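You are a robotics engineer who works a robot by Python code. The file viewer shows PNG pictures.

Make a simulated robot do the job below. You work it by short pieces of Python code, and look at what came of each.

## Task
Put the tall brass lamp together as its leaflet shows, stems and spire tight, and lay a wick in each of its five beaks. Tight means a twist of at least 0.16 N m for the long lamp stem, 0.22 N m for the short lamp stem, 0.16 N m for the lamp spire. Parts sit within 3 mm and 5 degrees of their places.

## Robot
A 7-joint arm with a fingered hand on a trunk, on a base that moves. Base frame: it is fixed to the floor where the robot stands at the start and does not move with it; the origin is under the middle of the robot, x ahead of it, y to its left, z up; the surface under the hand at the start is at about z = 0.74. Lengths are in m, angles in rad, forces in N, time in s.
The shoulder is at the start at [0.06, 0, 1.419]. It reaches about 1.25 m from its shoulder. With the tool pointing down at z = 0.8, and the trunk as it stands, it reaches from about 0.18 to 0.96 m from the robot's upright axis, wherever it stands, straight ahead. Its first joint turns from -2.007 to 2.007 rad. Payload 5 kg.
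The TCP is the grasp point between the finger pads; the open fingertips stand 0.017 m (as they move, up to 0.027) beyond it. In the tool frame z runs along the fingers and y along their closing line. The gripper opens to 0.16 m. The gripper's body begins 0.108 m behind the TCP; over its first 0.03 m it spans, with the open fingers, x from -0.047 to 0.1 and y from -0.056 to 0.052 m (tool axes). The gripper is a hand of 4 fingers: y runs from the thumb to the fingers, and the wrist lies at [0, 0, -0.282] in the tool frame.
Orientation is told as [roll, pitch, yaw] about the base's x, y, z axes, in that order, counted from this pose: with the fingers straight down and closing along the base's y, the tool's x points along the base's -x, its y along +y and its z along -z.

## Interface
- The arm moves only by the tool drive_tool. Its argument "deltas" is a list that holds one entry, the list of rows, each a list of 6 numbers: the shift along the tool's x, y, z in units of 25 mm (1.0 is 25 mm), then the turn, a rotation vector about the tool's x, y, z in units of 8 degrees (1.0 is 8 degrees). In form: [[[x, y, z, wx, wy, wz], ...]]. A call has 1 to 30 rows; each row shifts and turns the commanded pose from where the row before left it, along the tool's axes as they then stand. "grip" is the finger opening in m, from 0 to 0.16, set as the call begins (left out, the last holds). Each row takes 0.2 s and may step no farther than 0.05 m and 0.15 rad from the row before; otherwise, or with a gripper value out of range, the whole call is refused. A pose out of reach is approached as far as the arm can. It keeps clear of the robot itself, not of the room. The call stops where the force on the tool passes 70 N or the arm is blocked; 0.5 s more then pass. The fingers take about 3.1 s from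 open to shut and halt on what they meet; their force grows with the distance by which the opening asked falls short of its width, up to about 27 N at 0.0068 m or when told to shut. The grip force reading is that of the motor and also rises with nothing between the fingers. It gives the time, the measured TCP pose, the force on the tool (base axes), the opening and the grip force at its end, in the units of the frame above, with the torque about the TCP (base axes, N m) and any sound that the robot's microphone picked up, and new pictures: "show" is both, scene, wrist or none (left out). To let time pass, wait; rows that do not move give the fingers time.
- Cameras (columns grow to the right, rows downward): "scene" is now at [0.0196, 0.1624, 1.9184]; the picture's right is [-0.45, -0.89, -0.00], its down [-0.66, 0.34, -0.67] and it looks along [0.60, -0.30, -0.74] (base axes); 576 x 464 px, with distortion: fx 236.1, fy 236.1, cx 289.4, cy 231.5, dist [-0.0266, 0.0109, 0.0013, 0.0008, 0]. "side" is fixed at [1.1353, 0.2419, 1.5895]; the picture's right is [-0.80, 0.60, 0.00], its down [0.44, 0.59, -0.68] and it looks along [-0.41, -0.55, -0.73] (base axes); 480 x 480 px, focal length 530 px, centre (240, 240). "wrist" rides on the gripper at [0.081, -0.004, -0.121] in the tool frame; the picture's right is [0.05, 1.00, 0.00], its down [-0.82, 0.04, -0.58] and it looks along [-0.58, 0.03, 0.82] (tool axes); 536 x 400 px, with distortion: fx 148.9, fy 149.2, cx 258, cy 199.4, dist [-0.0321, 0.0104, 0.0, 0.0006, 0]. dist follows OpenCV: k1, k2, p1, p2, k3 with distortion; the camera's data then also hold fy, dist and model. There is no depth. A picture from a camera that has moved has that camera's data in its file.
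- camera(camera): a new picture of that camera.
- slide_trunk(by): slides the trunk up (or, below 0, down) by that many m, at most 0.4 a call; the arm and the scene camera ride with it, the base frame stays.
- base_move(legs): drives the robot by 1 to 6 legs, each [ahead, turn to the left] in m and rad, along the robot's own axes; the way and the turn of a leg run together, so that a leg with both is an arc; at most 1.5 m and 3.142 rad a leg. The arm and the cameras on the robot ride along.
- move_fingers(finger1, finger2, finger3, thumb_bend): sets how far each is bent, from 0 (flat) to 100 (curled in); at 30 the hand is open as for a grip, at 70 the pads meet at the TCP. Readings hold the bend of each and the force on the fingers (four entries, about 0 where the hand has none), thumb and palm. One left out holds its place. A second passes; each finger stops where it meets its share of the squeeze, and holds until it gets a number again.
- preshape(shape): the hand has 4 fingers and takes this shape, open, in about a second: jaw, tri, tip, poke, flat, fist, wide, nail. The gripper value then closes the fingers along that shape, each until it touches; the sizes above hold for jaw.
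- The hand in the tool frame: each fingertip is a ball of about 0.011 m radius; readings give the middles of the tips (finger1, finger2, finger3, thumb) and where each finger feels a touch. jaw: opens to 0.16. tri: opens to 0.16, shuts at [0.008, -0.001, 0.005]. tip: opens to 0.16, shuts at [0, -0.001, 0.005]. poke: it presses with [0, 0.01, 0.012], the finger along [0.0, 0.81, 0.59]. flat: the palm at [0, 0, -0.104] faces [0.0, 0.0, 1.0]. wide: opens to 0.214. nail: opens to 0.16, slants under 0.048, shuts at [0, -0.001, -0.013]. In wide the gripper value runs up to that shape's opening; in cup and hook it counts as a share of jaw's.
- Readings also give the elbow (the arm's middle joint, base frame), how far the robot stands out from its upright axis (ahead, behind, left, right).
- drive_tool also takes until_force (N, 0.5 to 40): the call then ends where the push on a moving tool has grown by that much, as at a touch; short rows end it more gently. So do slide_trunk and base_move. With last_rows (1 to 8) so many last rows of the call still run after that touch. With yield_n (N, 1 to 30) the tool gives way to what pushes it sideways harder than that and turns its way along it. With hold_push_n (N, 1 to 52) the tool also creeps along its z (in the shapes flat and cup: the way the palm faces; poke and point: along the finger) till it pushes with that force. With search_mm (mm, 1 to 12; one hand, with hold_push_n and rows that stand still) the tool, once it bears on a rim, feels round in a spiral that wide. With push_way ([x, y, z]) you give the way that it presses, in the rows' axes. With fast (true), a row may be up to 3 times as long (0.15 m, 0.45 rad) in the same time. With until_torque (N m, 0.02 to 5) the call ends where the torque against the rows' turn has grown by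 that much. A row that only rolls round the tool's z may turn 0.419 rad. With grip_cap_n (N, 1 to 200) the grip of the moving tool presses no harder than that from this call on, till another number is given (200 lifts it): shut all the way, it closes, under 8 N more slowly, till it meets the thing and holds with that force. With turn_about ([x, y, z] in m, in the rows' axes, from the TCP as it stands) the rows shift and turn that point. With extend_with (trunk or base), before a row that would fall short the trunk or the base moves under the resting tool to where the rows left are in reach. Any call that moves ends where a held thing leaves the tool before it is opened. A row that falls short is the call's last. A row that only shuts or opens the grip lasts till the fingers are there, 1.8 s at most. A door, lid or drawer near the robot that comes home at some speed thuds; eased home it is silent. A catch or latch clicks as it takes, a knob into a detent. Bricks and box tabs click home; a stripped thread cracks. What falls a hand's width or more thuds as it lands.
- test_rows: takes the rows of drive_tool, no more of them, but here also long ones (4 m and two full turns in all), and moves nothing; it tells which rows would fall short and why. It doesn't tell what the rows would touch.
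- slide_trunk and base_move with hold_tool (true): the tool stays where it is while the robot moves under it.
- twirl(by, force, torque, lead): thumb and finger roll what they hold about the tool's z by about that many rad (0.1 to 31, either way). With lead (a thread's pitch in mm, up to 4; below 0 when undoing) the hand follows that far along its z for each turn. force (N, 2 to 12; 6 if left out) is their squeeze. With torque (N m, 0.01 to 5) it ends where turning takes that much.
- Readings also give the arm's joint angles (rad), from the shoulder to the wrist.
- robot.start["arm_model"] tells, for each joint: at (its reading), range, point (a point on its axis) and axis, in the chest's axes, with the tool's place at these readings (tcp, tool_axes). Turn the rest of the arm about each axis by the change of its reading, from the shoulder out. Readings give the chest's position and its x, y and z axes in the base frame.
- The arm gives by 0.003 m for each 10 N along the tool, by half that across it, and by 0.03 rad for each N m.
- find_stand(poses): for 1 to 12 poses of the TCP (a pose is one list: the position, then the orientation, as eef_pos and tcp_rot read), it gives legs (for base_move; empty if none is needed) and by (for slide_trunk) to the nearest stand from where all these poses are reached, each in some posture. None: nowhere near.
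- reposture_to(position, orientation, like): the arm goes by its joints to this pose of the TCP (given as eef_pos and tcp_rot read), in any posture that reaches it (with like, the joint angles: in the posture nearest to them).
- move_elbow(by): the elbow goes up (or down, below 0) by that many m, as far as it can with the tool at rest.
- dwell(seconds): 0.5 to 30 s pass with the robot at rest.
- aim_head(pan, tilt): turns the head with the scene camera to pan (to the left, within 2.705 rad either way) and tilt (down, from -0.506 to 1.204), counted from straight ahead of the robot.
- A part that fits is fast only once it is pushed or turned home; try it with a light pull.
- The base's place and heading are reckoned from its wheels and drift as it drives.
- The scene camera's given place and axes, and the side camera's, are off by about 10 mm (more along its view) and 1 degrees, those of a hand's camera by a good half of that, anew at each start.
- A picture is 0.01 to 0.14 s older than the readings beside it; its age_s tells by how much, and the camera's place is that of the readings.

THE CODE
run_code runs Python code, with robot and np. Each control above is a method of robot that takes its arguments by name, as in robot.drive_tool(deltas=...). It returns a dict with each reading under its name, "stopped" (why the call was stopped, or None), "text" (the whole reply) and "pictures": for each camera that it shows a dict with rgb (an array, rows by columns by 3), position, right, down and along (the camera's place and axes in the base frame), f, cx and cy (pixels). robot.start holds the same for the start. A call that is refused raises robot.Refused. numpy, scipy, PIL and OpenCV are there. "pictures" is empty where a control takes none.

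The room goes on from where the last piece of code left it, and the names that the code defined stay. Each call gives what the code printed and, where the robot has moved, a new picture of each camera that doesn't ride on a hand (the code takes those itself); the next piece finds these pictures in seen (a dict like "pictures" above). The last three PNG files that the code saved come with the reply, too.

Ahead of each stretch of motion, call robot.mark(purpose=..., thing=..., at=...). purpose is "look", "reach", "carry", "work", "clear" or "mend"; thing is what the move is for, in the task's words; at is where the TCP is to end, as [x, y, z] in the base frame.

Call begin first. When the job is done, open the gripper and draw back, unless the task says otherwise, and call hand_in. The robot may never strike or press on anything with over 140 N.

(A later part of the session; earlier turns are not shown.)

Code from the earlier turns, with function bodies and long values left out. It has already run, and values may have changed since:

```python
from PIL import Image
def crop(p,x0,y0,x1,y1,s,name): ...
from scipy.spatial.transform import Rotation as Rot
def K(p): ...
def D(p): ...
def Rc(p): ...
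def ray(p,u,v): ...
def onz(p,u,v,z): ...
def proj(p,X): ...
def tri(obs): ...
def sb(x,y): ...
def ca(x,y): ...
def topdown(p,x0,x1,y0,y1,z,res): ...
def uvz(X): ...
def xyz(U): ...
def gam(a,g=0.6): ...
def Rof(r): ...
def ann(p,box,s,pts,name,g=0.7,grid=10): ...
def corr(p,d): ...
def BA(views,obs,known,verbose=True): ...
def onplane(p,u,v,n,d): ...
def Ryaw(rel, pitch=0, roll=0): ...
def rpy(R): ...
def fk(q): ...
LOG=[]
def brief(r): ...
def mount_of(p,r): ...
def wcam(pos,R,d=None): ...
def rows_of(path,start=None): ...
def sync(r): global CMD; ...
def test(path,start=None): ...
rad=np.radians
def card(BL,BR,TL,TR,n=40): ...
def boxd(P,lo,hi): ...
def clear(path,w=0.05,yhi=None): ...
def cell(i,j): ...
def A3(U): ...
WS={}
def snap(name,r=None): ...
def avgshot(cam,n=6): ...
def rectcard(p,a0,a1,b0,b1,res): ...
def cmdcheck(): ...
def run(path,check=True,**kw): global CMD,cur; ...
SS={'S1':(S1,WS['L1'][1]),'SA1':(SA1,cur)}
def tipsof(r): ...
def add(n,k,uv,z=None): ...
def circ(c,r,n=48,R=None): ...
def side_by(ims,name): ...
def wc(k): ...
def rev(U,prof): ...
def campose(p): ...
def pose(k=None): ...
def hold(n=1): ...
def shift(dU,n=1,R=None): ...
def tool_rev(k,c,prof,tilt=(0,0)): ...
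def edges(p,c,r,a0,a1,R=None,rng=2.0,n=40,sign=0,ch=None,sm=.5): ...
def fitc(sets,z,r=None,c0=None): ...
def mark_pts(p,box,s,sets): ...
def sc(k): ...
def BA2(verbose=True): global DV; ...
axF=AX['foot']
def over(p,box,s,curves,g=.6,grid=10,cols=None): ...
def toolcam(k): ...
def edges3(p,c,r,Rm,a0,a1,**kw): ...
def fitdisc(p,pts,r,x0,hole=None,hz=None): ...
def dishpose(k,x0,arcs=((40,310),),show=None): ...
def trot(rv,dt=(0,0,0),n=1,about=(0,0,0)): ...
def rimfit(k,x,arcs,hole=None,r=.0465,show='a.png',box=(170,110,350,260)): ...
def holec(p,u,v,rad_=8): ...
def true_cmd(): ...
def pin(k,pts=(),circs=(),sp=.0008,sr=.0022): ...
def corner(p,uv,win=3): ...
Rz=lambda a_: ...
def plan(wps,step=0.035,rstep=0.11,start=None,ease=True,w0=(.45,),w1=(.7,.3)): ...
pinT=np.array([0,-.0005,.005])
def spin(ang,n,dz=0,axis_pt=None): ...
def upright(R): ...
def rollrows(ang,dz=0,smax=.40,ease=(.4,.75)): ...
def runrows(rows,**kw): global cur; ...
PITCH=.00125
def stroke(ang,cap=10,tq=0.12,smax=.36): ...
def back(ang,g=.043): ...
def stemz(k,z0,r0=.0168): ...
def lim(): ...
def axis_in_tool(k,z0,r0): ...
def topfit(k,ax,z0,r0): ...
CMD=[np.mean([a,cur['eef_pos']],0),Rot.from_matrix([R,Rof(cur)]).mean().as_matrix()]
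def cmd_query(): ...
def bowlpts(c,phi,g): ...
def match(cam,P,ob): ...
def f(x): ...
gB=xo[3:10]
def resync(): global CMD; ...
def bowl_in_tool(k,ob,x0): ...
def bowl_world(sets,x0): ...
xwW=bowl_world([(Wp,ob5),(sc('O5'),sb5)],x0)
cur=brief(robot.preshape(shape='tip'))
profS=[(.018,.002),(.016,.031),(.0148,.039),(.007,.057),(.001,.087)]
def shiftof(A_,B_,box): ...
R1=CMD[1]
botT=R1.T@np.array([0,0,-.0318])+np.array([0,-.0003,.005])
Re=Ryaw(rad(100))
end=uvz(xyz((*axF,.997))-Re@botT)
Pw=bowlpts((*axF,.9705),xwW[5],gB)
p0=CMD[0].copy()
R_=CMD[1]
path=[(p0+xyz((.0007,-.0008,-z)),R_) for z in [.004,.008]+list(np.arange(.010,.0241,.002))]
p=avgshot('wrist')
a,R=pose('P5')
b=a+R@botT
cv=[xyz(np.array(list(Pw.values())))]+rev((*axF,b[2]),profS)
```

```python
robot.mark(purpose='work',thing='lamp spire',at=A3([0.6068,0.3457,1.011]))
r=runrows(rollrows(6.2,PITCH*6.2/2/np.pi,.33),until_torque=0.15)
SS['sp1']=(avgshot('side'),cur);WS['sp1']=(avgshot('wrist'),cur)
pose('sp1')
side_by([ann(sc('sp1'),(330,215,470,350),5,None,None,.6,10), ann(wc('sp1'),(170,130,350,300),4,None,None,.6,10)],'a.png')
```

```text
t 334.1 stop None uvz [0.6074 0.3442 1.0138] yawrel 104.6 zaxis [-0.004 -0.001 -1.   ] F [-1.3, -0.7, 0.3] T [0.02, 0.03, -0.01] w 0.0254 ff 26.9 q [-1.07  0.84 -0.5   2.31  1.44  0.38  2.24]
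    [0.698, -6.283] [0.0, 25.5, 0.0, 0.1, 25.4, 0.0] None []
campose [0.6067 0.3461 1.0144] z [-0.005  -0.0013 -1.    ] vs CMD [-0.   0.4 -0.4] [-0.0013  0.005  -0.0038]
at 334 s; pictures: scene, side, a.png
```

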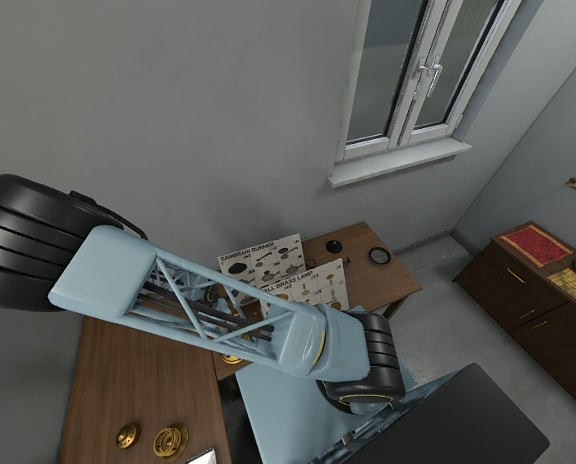

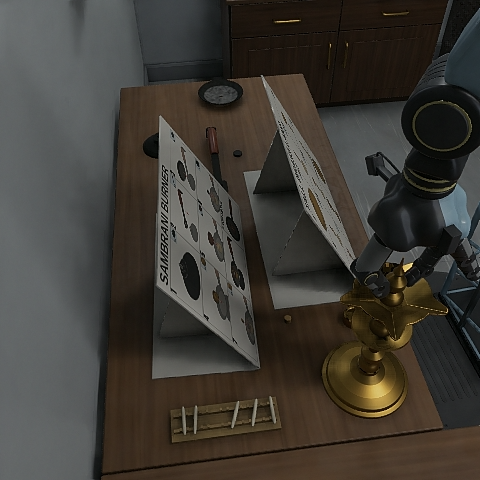

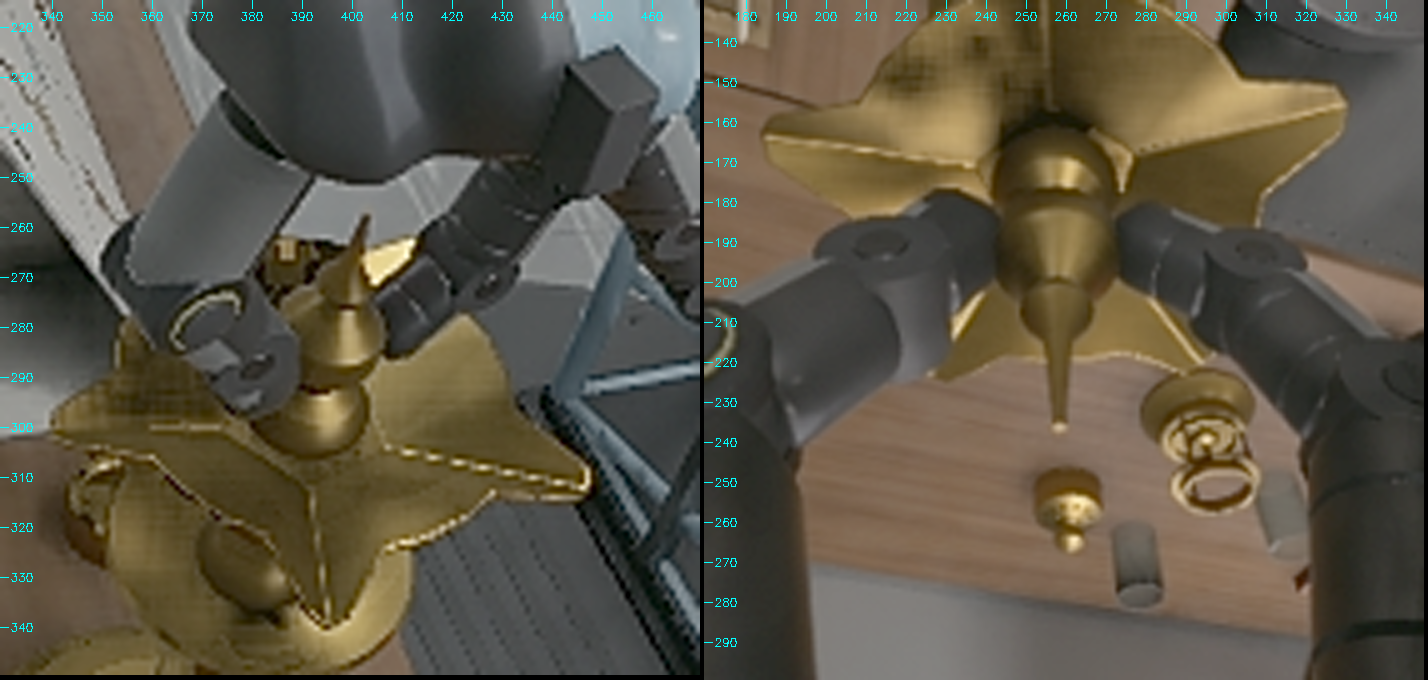

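```python
r=back(6.3,g=.043)
r=stroke(6.3,cap=14,tq=0.10,smax=.33)
SS['sp2']=(avgshot('side'),cur);WS['sp2']=(avgshot('wrist'),cur)
pose('sp2');print(cur['fingertips'],cur['touch'])
side_by([ann(sc('sp2'),(330,215,470,350),5,None,None,.6,10), ann(wc('sp2'),(170,130,350,300),4,None,None,.6,10)],'a.png')
```

```text
t 339.6 stop None uvz [0.6071 0.3465 1.0151] yawrel 105.8 zaxis [-0.001 -0.001 -1.   ] F [-0.1, 0.8, -0.6] T [-0.01, -0.03, -0.02] w 0.0442 ff 0.1 q [-0.49  0.77  0.14  2.31 -0.96  0.12 -1.81]
    [6.283, -1.571] [0.0, 0.1, 0.0, 0.0, 0.0, 0.1] None []
t 345.9 stop None uvz [0.6073 0.3457 1.0126] yawrel 104.6 zaxis [-0.     0.001 -1.   ] F [0.7, -0.3, 1.6] T [-0.02, 0.01, 0.03] w 0.0244 ff 14.3 q [-1.06  0.85 -0.5   2.31  1.46  0.37  2.22]
    [0.698, -6.283] [0.0, 12.8, 0.0, 0.0, 13.5, 0.0] None []
campose [0.6072 0.3456 1.0134] z [-0.0015  0.0014 -1.    ] vs CMD [ 0.5 -0.1 -0.2] [ 0.0014  0.0015 -0.0027]
[[0.0299, 0.0938, 0.0047], [0.0007, 0.0218, 0.0062], [-0.0297, 0.0997, 0.0033], [-0.0009, -0.0253, 0.0039]] [None, [-0.0004, 0.0149, 0.0051], None, [0.0, -0.0157, 0.0044]]
at 346 s; pictures: scene, side, a.png
```

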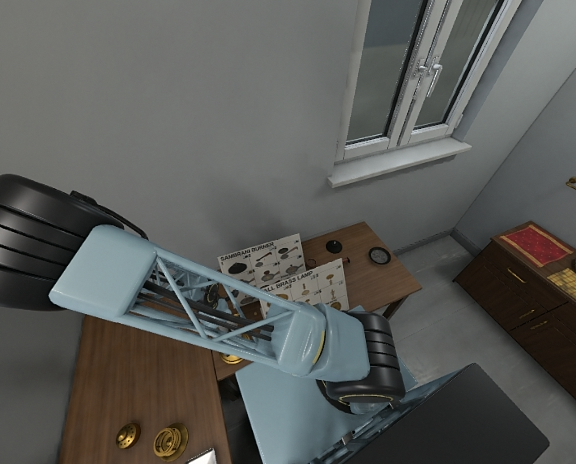

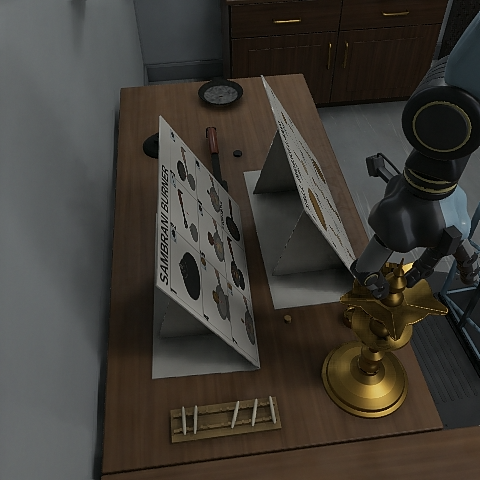

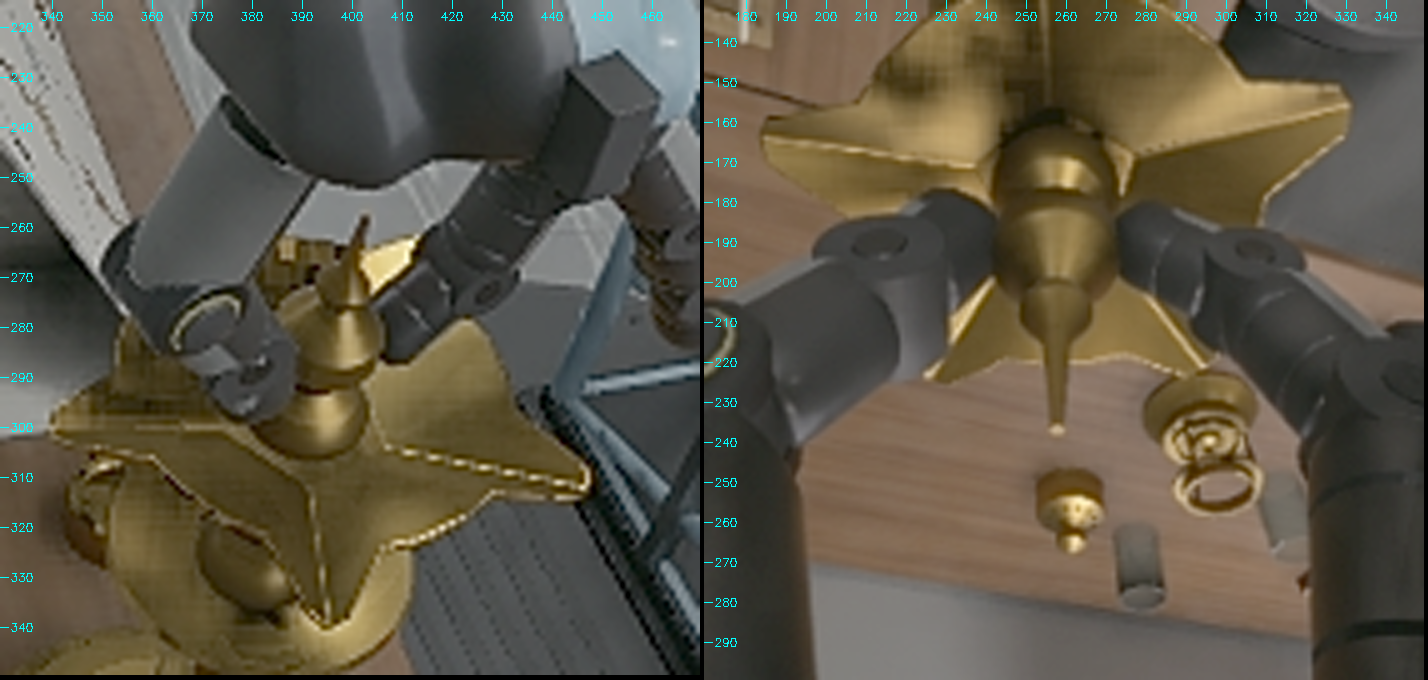

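```python
r=back(6.3,g=.043)
r=stroke(6.3,cap=14,tq=0.09,smax=.30)
SS['sp3']=(avgshot('side'),cur);WS['sp3']=(avgshot('wrist'),cur)
pose('sp3');print(cur['fingertips'],cur['touch'])
side_by([ann(sc('sp3'),(330,215,470,350),5,None,None,.6,10), ann(wc('sp3'),(170,130,350,300),4,None,None,.6,10)],'a.png')
```

```text
t 351.5 stop None uvz [0.6075 0.3462 1.0122] yawrel 105.8 zaxis [ 0.002 -0.003 -1.   ] F [0.6, 0.1, -0.4] T [0.0, -0.03, 0.02] w 0.0428 ff 0.2 q [-0.5   0.77  0.12  2.31 -0.95  0.11 -1.81]
    [6.283, -1.571] [0.0, 0.1, 0.0, 0.1, 0.0, 0.1] None []
t 357.8 stop None uvz [0.6076 0.3462 1.0095] yawrel 104.5 zaxis [ 0.002  0.005 -1.   ] F [-0.4, -0.8, 1.2] T [-0.05, -0.07, 0.04] w 0.0245 ff 14.4 q [-1.05  0.85 -0.49  2.31  1.48  0.36  2.21]
    [0.698, -6.283] [0.1, 12.4, 0.0, 0.0, 12.9, 0.0] None []
campose [0.6073 0.3461 1.0101] z [ 0.0009  0.0041 -1.    ] vs CMD [ 0.6  0.4 -2.3] [ 0.0042 -0.0009 -0.0055]
[[0.0305, 0.0957, 0.0046], [0.0, 0.0218, 0.0065], [-0.0309, 0.0964, 0.0045], [0.0001, -0.023, 0.0037]] [None, [0.0002, 0.016, 0.0032], None, [-0.0004, -0.0148, 0.0032]]
at 358 s; pictures: scene, side, a.png
```

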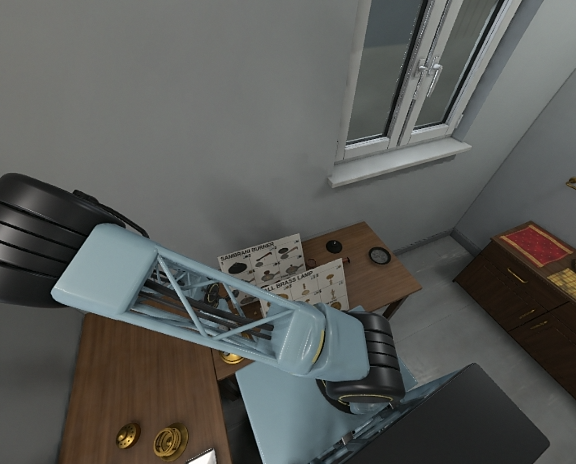

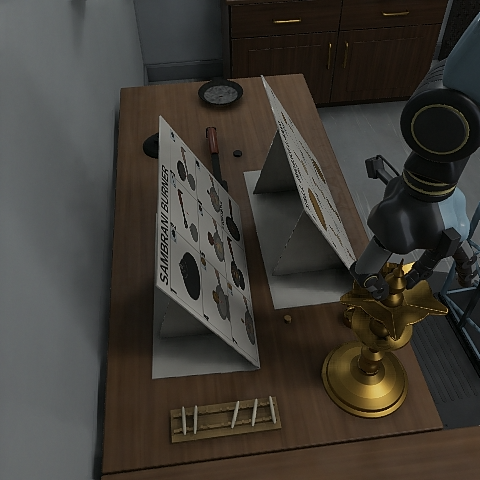

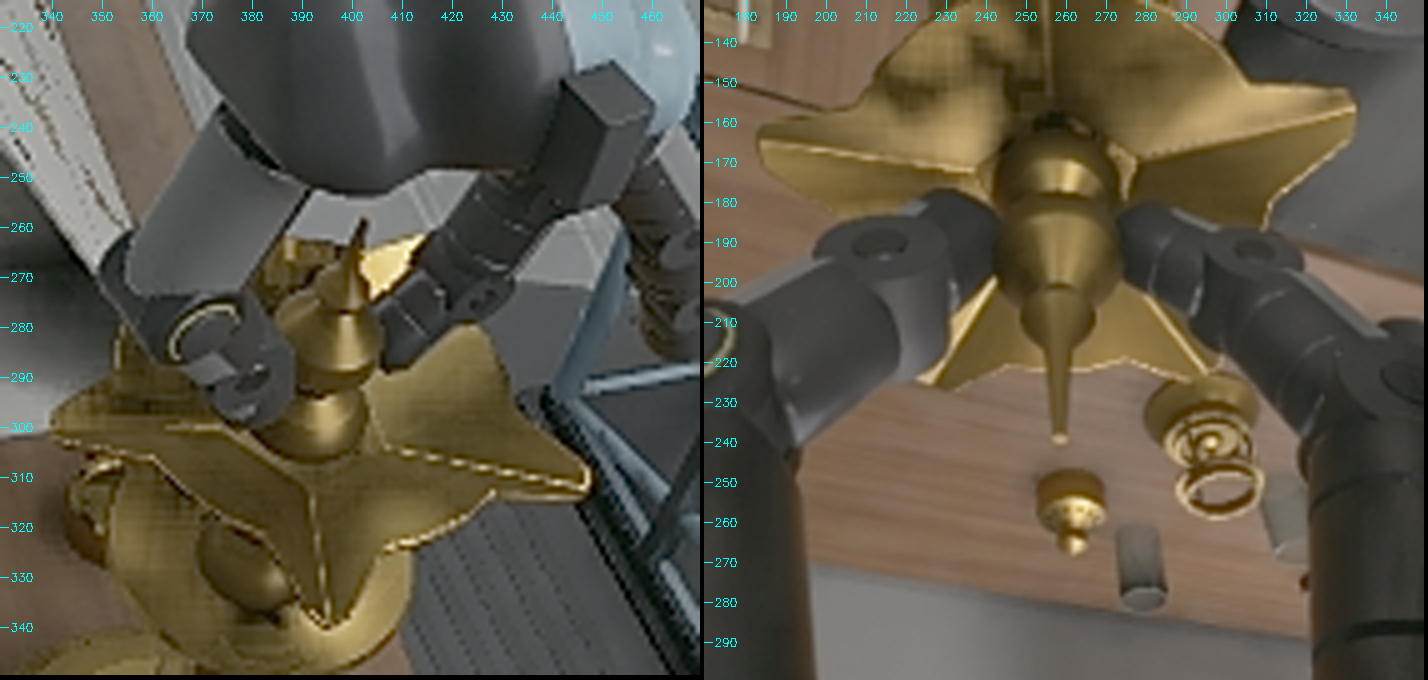

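```python
print(profS)
ims=[]
for k in ['sp0','sp1','sp2','sp3']:
    ims.append(ann(sc(k),(378,250,412,312),10,None,None,.6,10))
side_by(ims,'a.png')
for z in (0.9745,0.9795): print(z,proj(sc('sp3'),xyz([axF[0],axF[1],z+.087])))
ims=[]
for k in ['sp0','sp1','sp2','sp3']:
    ims.append(ann(wc(k),(235,150,280,245),8,None,None,.6,10))
side_by(ims,'b.png')
```

```text
[(0.018, 0.002), (0.016, 0.031), (0.0148, 0.039), (0.007, 0.057), (0.001, 0.087)]
0.9745 [[403.0259 259.3219]]
0.9795 [[403.8474 256.8464]]
at 358 s; pictures: a.png, b.png
```

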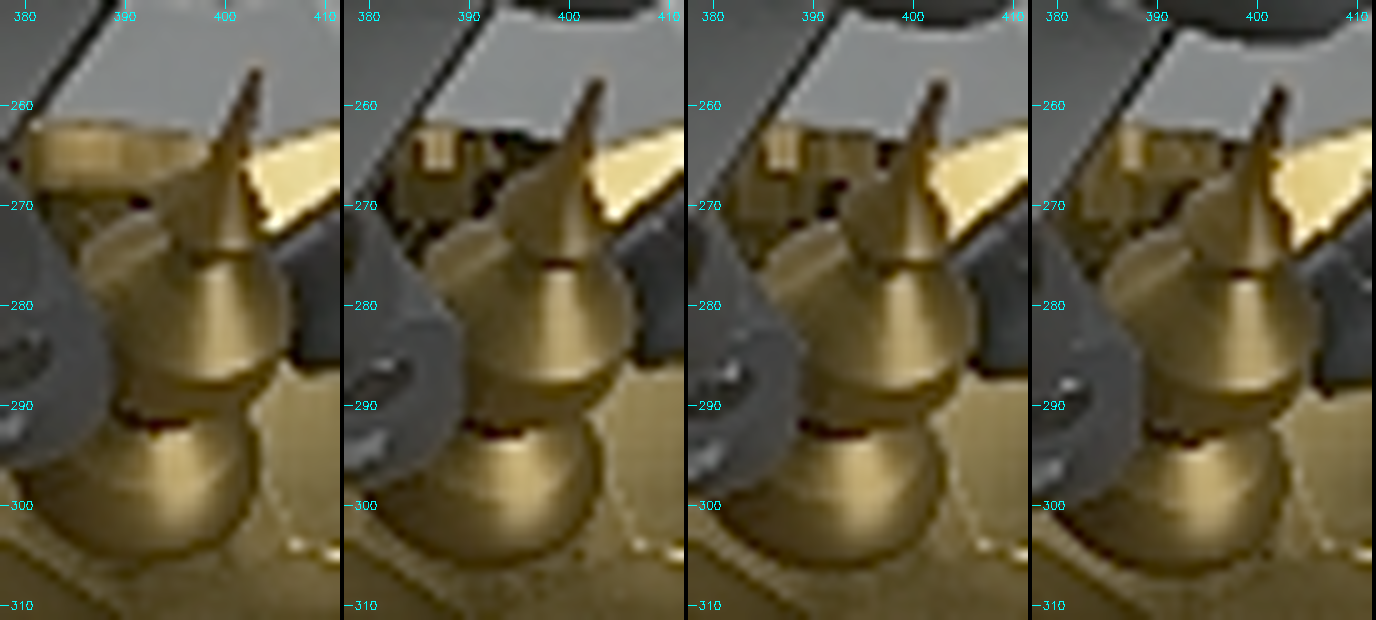

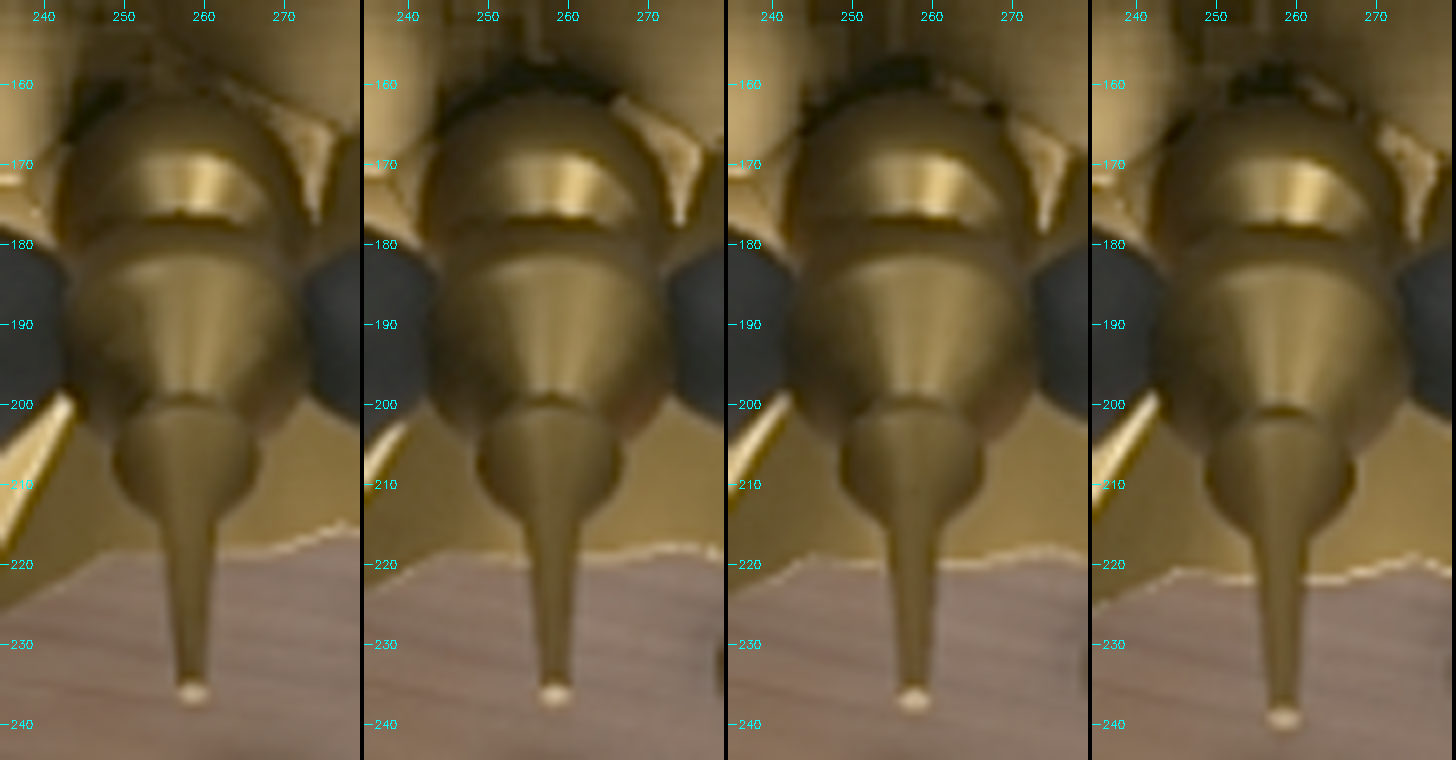

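```python
print(uvz(CMD[0]),uvz(CMD[1][:,2]));old=[CMD[0].copy(),CMD[1].copy()]
resync();print(uvz(CMD[0]),uvz(CMD[1][:,2]))
print(cur['text'])
```

```text
[0.6068 0.3457 1.0124] [ 0.  0. -1.]
[0.6071 0.3455 1.0111] [ 0.     -0.0001 -1.    ]
time_s: 357.8
eef_pos: [0.6993, 0.0006, 1.0095]
tcp_rot: [-0.003, -0.004, 1.306]
ft_force: [-0.4, -0.8, 1.2]
ft_torque: [-0.05, -0.07, 0.04]
width: 0.0245
finger_force: 14.4
shape: tip
bend: [26.0, 64.0, 25.0, 64.0]
finger forces: [0.1, 12.4, 0.0, 0.0, 12.9, 0.0]
fingertips: [[0.0305, 0.0957, 0.0046], [0.0, 0.0218, 0.0065], [-0.0309, 0.0964, 0.0045], [0.0001, -0.023, 0.0037]]
touch: [-, [0.0002, 0.016, 0.0032], -, [-0.0004, -0.0148, 0.0032]]
joint angles: [-1.054, 0.848, -0.487, 2.314, 1.475, 0.363, 2.208]
elbow: [0.5964, 0.1374, 1.7204]
joints allow a turn about the tool's z of: [0.698, -6.283]
trunk travel left (down, up): [-0.776, 0.214]
robot x, y, heading: [0.2005, -0.0469, -0.451]
stands out: [0.509, 0.31, 0.428, 0.35]
chest position: [0.2021, -0.0459, 1.4192]
chest axes: [[0.9004, -0.435, -0.0001], [0.435, 0.9004, -0.0002], [0.0001, 0.0002, 1.0]]
head pan, tilt: [-0.469, 0.833]
at 358 s; pictures: scene, side
```

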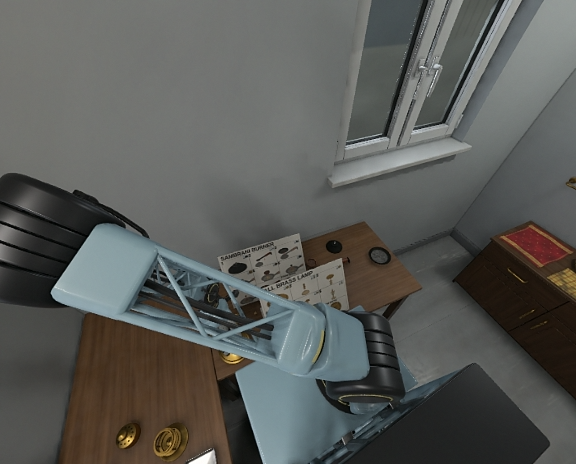

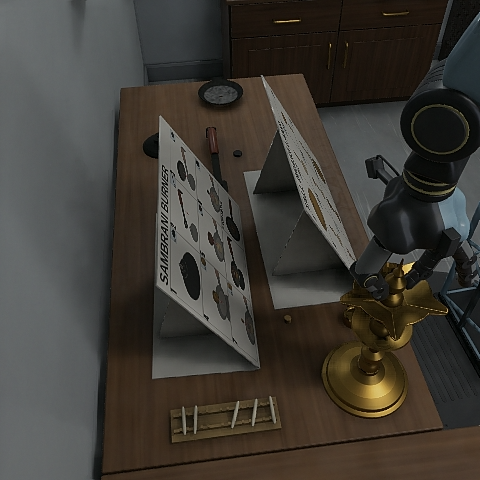

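```python
r=runrows([[0,0,0,0,0,0]]*2+rollrows(-6.3,-0.0012),grip=.043)
rows=[[0,0,0,0,0,0]]*3+rollrows(6.3,PITCH,.26);print(len(rows))
r=runrows(rows,grip=0.0,grip_cap_n=20,until_torque=0.10)
print(r['text'][-400:])
SS['sp4']=(avgshot('side'),cur);WS['sp4']=(avgshot('wrist'),cur)
pose('sp4');print(cur['fingertips'],cur['touch'])
side_by([ann(sc('sp4'),(330,215,470,350),5,None,None,.6,10), ann(wc('sp4'),(170,130,350,300),4,None,None,.6,10)],'a.png')
```

```text
t 363.3 stop None uvz [0.6072 0.3465 1.0128] yawrel 105.8 zaxis [ 0.    -0.004 -1.   ] F [0.1, 0.2, -0.2] T [0.01, -0.03, 0.01] w 0.0436 ff 0.0 q [-0.51  0.77  0.12  2.31 -0.92  0.1  -1.84]
    [6.283, -1.571] [0.0, 0.0, 0.0, 0.0, 0.0, 0.0] None []
29
t 370.6 stop None uvz [0.607  0.3456 1.0107] yawrel 104.6 zaxis [ 0.003 -0.002 -1.   ] F [2.1, 0.6, 1.2] T [-0.02, -0.07, 0.03] w 0.0236 ff 20.3 q [-1.06  0.85 -0.5   2.31  1.47  0.37  2.22]
    [0.698, -6.283] [0.1, 18.1, 0.0, 0.1, 21.3, 0.0] None []
68, 0.367, 2.217]
elbow: [0.5944, 0.1411, 1.7198]
joints allow a turn about the tool's z of: [0.698, -6.283]
trunk travel left (down, up): [-0.776, 0.214]
robot x, y, heading: [0.2005, -0.0469, -0.451]
stands out: [0.508, 0.31, 0.431, 0.35]
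chest position: [0.2021, -0.0454, 1.4196]
chest axes: [[0.9005, -0.435, -0.0003], [0.435, 0.9005, -0.0001], [0.0003, 0.0, 1.0]]
head pan, tilt: [-0.469, 0.833]
campose [0.606  0.3461 1.0097] z [ 0.003  -0.0013 -1.    ] vs CMD [-1.1  0.6 -1.3] [-0.0012 -0.003   0.0008]
[[0.0301, 0.0958, 0.0041], [0.0005, 0.0215, 0.0057], [-0.03, 0.0943, 0.0039], [-0.0002, -0.024, 0.0037]] [None, [0.0009, 0.015, 0.0039], None, [0.0002, -0.0144, 0.0027]]
at 371 s; pictures: scene, side, a.png
```

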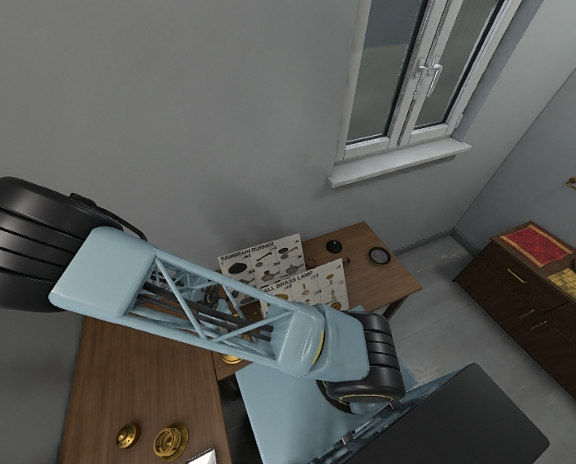

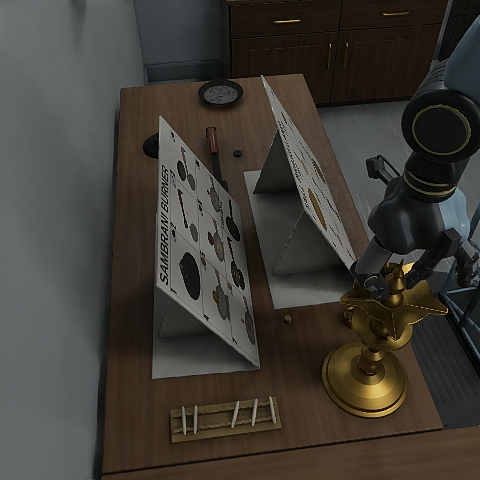

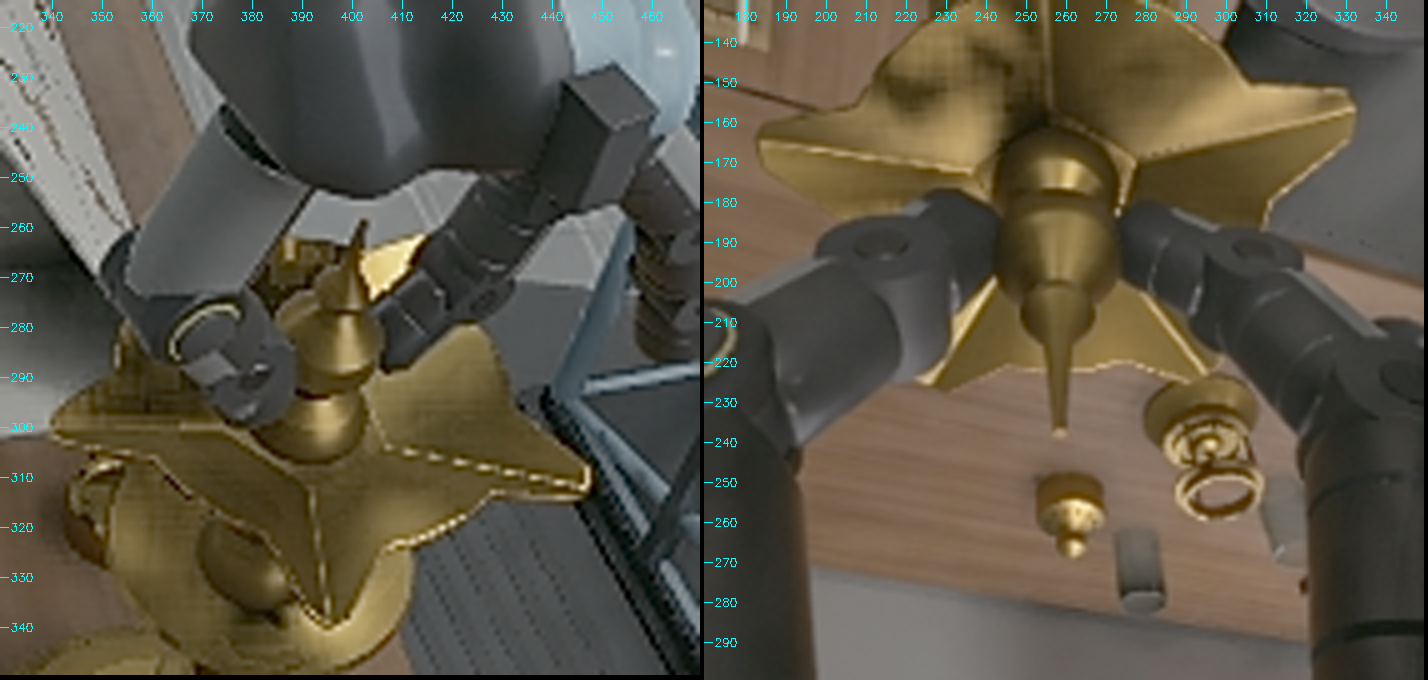

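```python
r=runrows([[0,0,0,0,0,0]]*2+rollrows(-5.2,-0.0008),grip=.043)
rows=[[0,0,0,0,0,0]]*3+rollrows(5.2,PITCH*.8,.21);print(len(rows))
r=runrows(rows,grip=0.0,grip_cap_n=20,until_torque=0.10)
print(r['text'][-400:])
SS['sp5']=(avgshot('side'),cur);WS['sp5']=(avgshot('wrist'),cur)
pose('sp5');print(cur['fingertips'],cur['touch'])
side_by([ann(sc('sp5'),(330,215,470,350),5,None,None,.6,10), ann(wc('sp5'),(170,130,350,300),4,None,None,.6,10)],'a.png')
```

```text
t 375.7 stop None uvz [0.6065 0.346  1.0114] yawrel 43.0 zaxis [ 0.001  0.001 -1.   ] F [-0.3, 0.6, -0.1] T [-0.01, -0.03, -0.05] w 0.045 ff 0.1 q [-0.58  0.76  0.04  2.31 -0.39  0.06 -1.26]
    [5.934, -2.618] [0.0, 0.0, 0.0, 0.1, 0.0, 0.1] None []
30
t 380.0 stop stopped in row 13: the torque grew by the amount asked; the commanded pose is now the measured one uvz [0.6075 0.3466 1.0106] yawrel -48.6 zaxis [-0.    -0.003 -1.   ] F [-0.8, 0.1, 1.5] T [0.02, 0.03, -0.16] w 0.0266 ff 20.0 q [-0.66  0.77 -0.05  2.31  0.41  0.07 -0.44]
    [4.363, -4.189] [0.1, 18.8, 0.0, 0.1, 19.0, 0.0] None []
3, -4.189]
trunk travel left (down, up): [-0.776, 0.214]
robot x, y, heading: [0.2005, -0.0469, -0.451]
stands out: [0.538, 0.31, 0.362, 0.35]
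chest position: [0.2007, -0.0453, 1.4218]
chest axes: [[0.9004, -0.435, 0.0], [0.435, 0.9004, -0.0003], [0.0001, 0.0002, 1.0]]
head pan, tilt: [-0.469, 0.833]
stopped in row 13: the torque grew by the amount asked; the commanded pose is now the measured one
campose [0.6077 0.3458 1.0111] z [ 0.0011 -0.0066 -1.    ] vs CMD [ 0.2 -0.8  0.5] [-0.0038 -0.0013  0.0014]
[[0.0293, 0.1006, 0.003], [0.0003, 0.0224, 0.0065], [-0.0307, 0.0952, 0.0046], [0.0003, -0.0254, 0.0033]] [None, [0.0005, 0.0138, 0.0056], None, [-0.0014, -0.0156, 0.0038]]
at 380 s; pictures: scene, side, a.png
```

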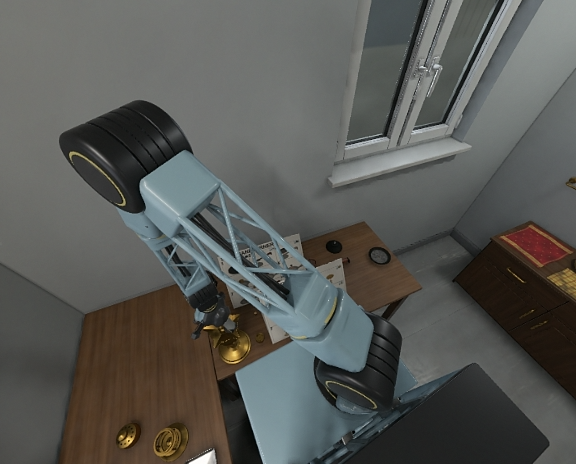

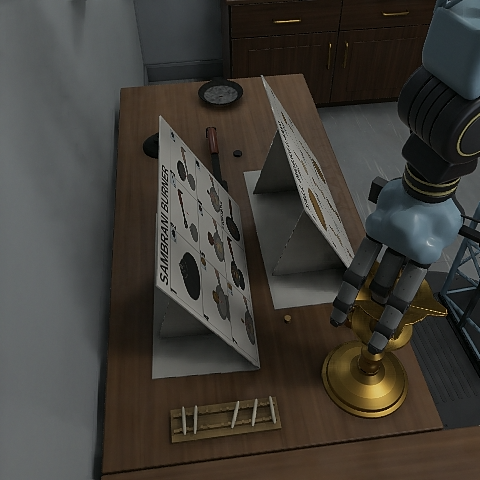

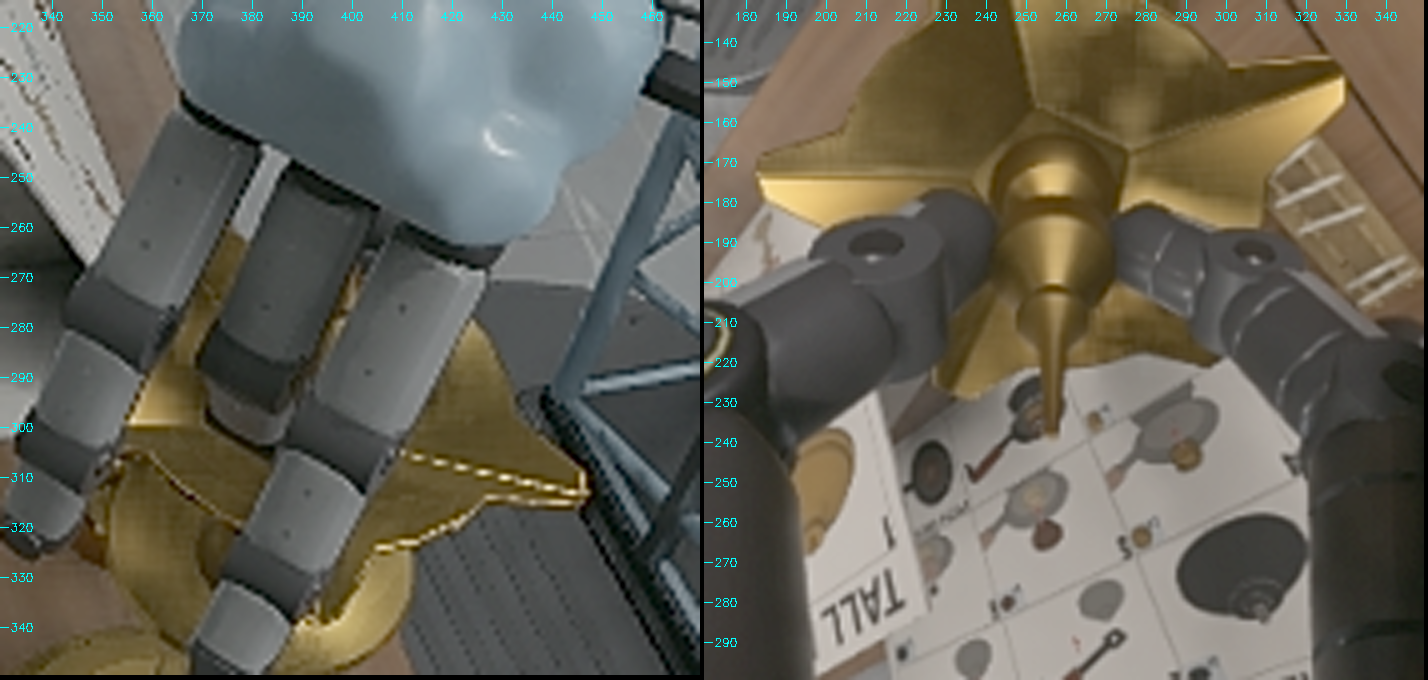

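```python
for r in LOG:
    if abs(r['ft_torque'][2])>0.07: print(r['time_s'],r['ft_torque'],r['stopped'],r['finger_force'],r['tcp_rot'])
old=[CMD[0].copy(),CMD[1].copy()]
resync();print(uvz(CMD[0]),uvz(CMD[1][:,2]),Rot.from_matrix(old[1].T@CMD[1]).as_rotvec())
print(shiftof(SS['sp4'][0],SS['sp5'][0],(425,295,455,322)), shiftof(SS['sp4'][0],SS['sp5'][0],(315,370,415,420)))
```

```text
278.0 [-0.03, 0.01, 0.26] None 27.1 [-0.001, -0.002, -2.972]
278.7 [0.02, -0.05, 0.34] None 27.2 [0.003, -0.004, -3.034]
380.0 [0.02, 0.03, -0.16] stopped in row 13: the torque grew by the amount asked; the commanded pose is now the measured one 20.0 [-0.002, -0.002, -1.365]
[0.6073 0.3459 1.0107] [ 0.0002 -0.0045 -1.    ] [ 0.0009 -0.0015 -0.0077]
[-0.32  0.76] [ 0.01 -0.  ]
at 380 s; pictures: scene, side
```

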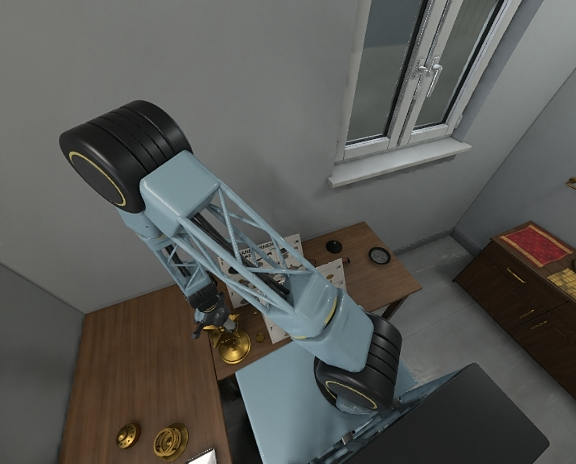

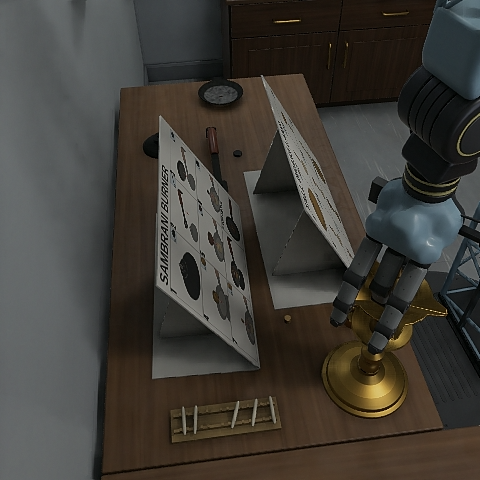

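```python
r=runrows([[0,0,0,0,0,0.05/rad(8)]]*4+[[0]*6]*3,grip=0.0,grip_cap_n=200)
print([l for l in r['text'].split('\n') if 'mean' in l or 'torque' in l])
```

```text
t 381.4 stop None uvz [0.6074 0.3463 1.0103] yawrel -59.0 zaxis [-0.003 -0.007 -1.   ] F [1.0, 0.6, 0.1] T [0.02, -0.02, 0.26] w 0.0266 ff 27.0 q [-0.67  0.77 -0.06  2.31  0.5   0.08 -0.34]
    [4.189, -4.538] [0.1, 24.6, 0.0, 0.0, 23.3, 0.0] [1.12, 0.57, 0.72] []
['mean force: [1.12, 0.57, 0.72]', 'ft_torque: [0.02, -0.02, 0.26]']
at 381 s; pictures: scene, side
```

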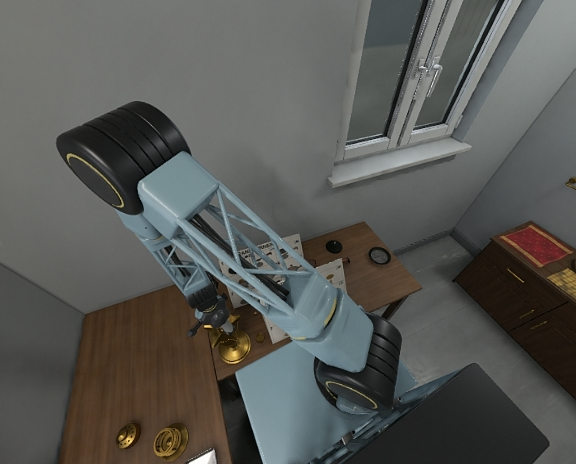

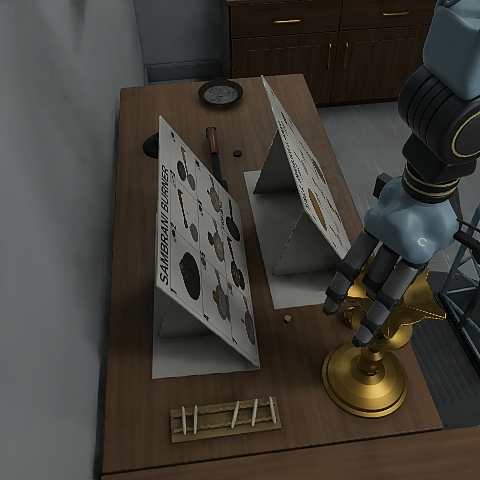

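```python
p0=uvz(CMD[0]);R0=CMD[1].copy()
path=hold(2)+plan([(p0+[0,0,.035],R0),(p0+[0.004,0.001,.082],Ryaw(rad(-63))),([.66,.36,1.112],Ryaw(rad(-76))),([.735,.385,1.08],Ryaw(rad(-88)))],step=.03)
print(len(path));print(np.array([uvz(p) for p,_ in path]).round(3));clear(path,.045,yhi=.135)
robot.mark(purpose='clear',thing='lamp spire',at=A3([.735,.385,1.08]))
r=run(path,grip=.046)
SS['k0']=(avgshot('side'),cur);WS['k0']=(avgshot('wrist'),cur)
pose('k0')
side_by([ann(sc('k0'),(330,235,460,350),6,None,None,.6,10)],'a.png')
Image.fromarray(WS['k0'][0]['rgb']).resize((1072,800),Image.LANCZOS).save('b.png')
```

```text
25
[[0.607 0.346 1.011]
 [0.607 0.346 1.011]
 [0.607 0.346 1.024]
 [0.607 0.346 1.048]
 [0.607 0.346 1.054]
 [0.607 0.346 1.059]
 [0.607 0.346 1.063]
 [0.607 0.346 1.066]
 [0.608 0.346 1.069]
 [0.608 0.346 1.071]
 [0.608 0.346 1.073]
 [0.608 0.346 1.074]
 [0.608 0.346 1.076]
 [0.609 0.346 1.077]
 [0.609 0.346 1.079]
 [0.61  0.346 1.082]
 [0.61  0.347 1.085]
 [0.611 0.347 1.089]
 [0.612 0.347 1.094]
 [0.632 0.352 1.105]
 [0.659 0.36  1.112]
 [0.687 0.368 1.108]
 [0.712 0.377 1.096]
 [0.728 0.383 1.085]
 [0.735 0.385 1.08 ]]
leaflet mm [145 145 148 153 154 152 148 142 134 124 113 102  92  84  80  79  83  88  92 100 105 104  98  94  93] wall min 240
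t 388.0 stop None uvz [0.7357 0.3866 1.0792] yawrel 93.8 zaxis [-0.     0.005 -1.   ] F [1.1, -0.5, -0.5] T [0.01, 0.01, -0.02] w 0.0477 ff 0.0 q [-1.1   0.87 -0.71  2.03  1.    0.64  1.27]
  err mm [ 0.7  1.6 -0.8] rot [-0.001  0.002 -1.552]
  TEXT ["joints allow a turn about the tool's z of: [1.92, -6.109]"]
campose [0.7329 0.3868 1.0798] z [-0.0027  0.     -1.    ] vs CMD [-2.1  1.8 -0.2] [-0.0019 -0.0014  0.0049]
at 388 s; pictures: scene, side, a.png, b.png
```

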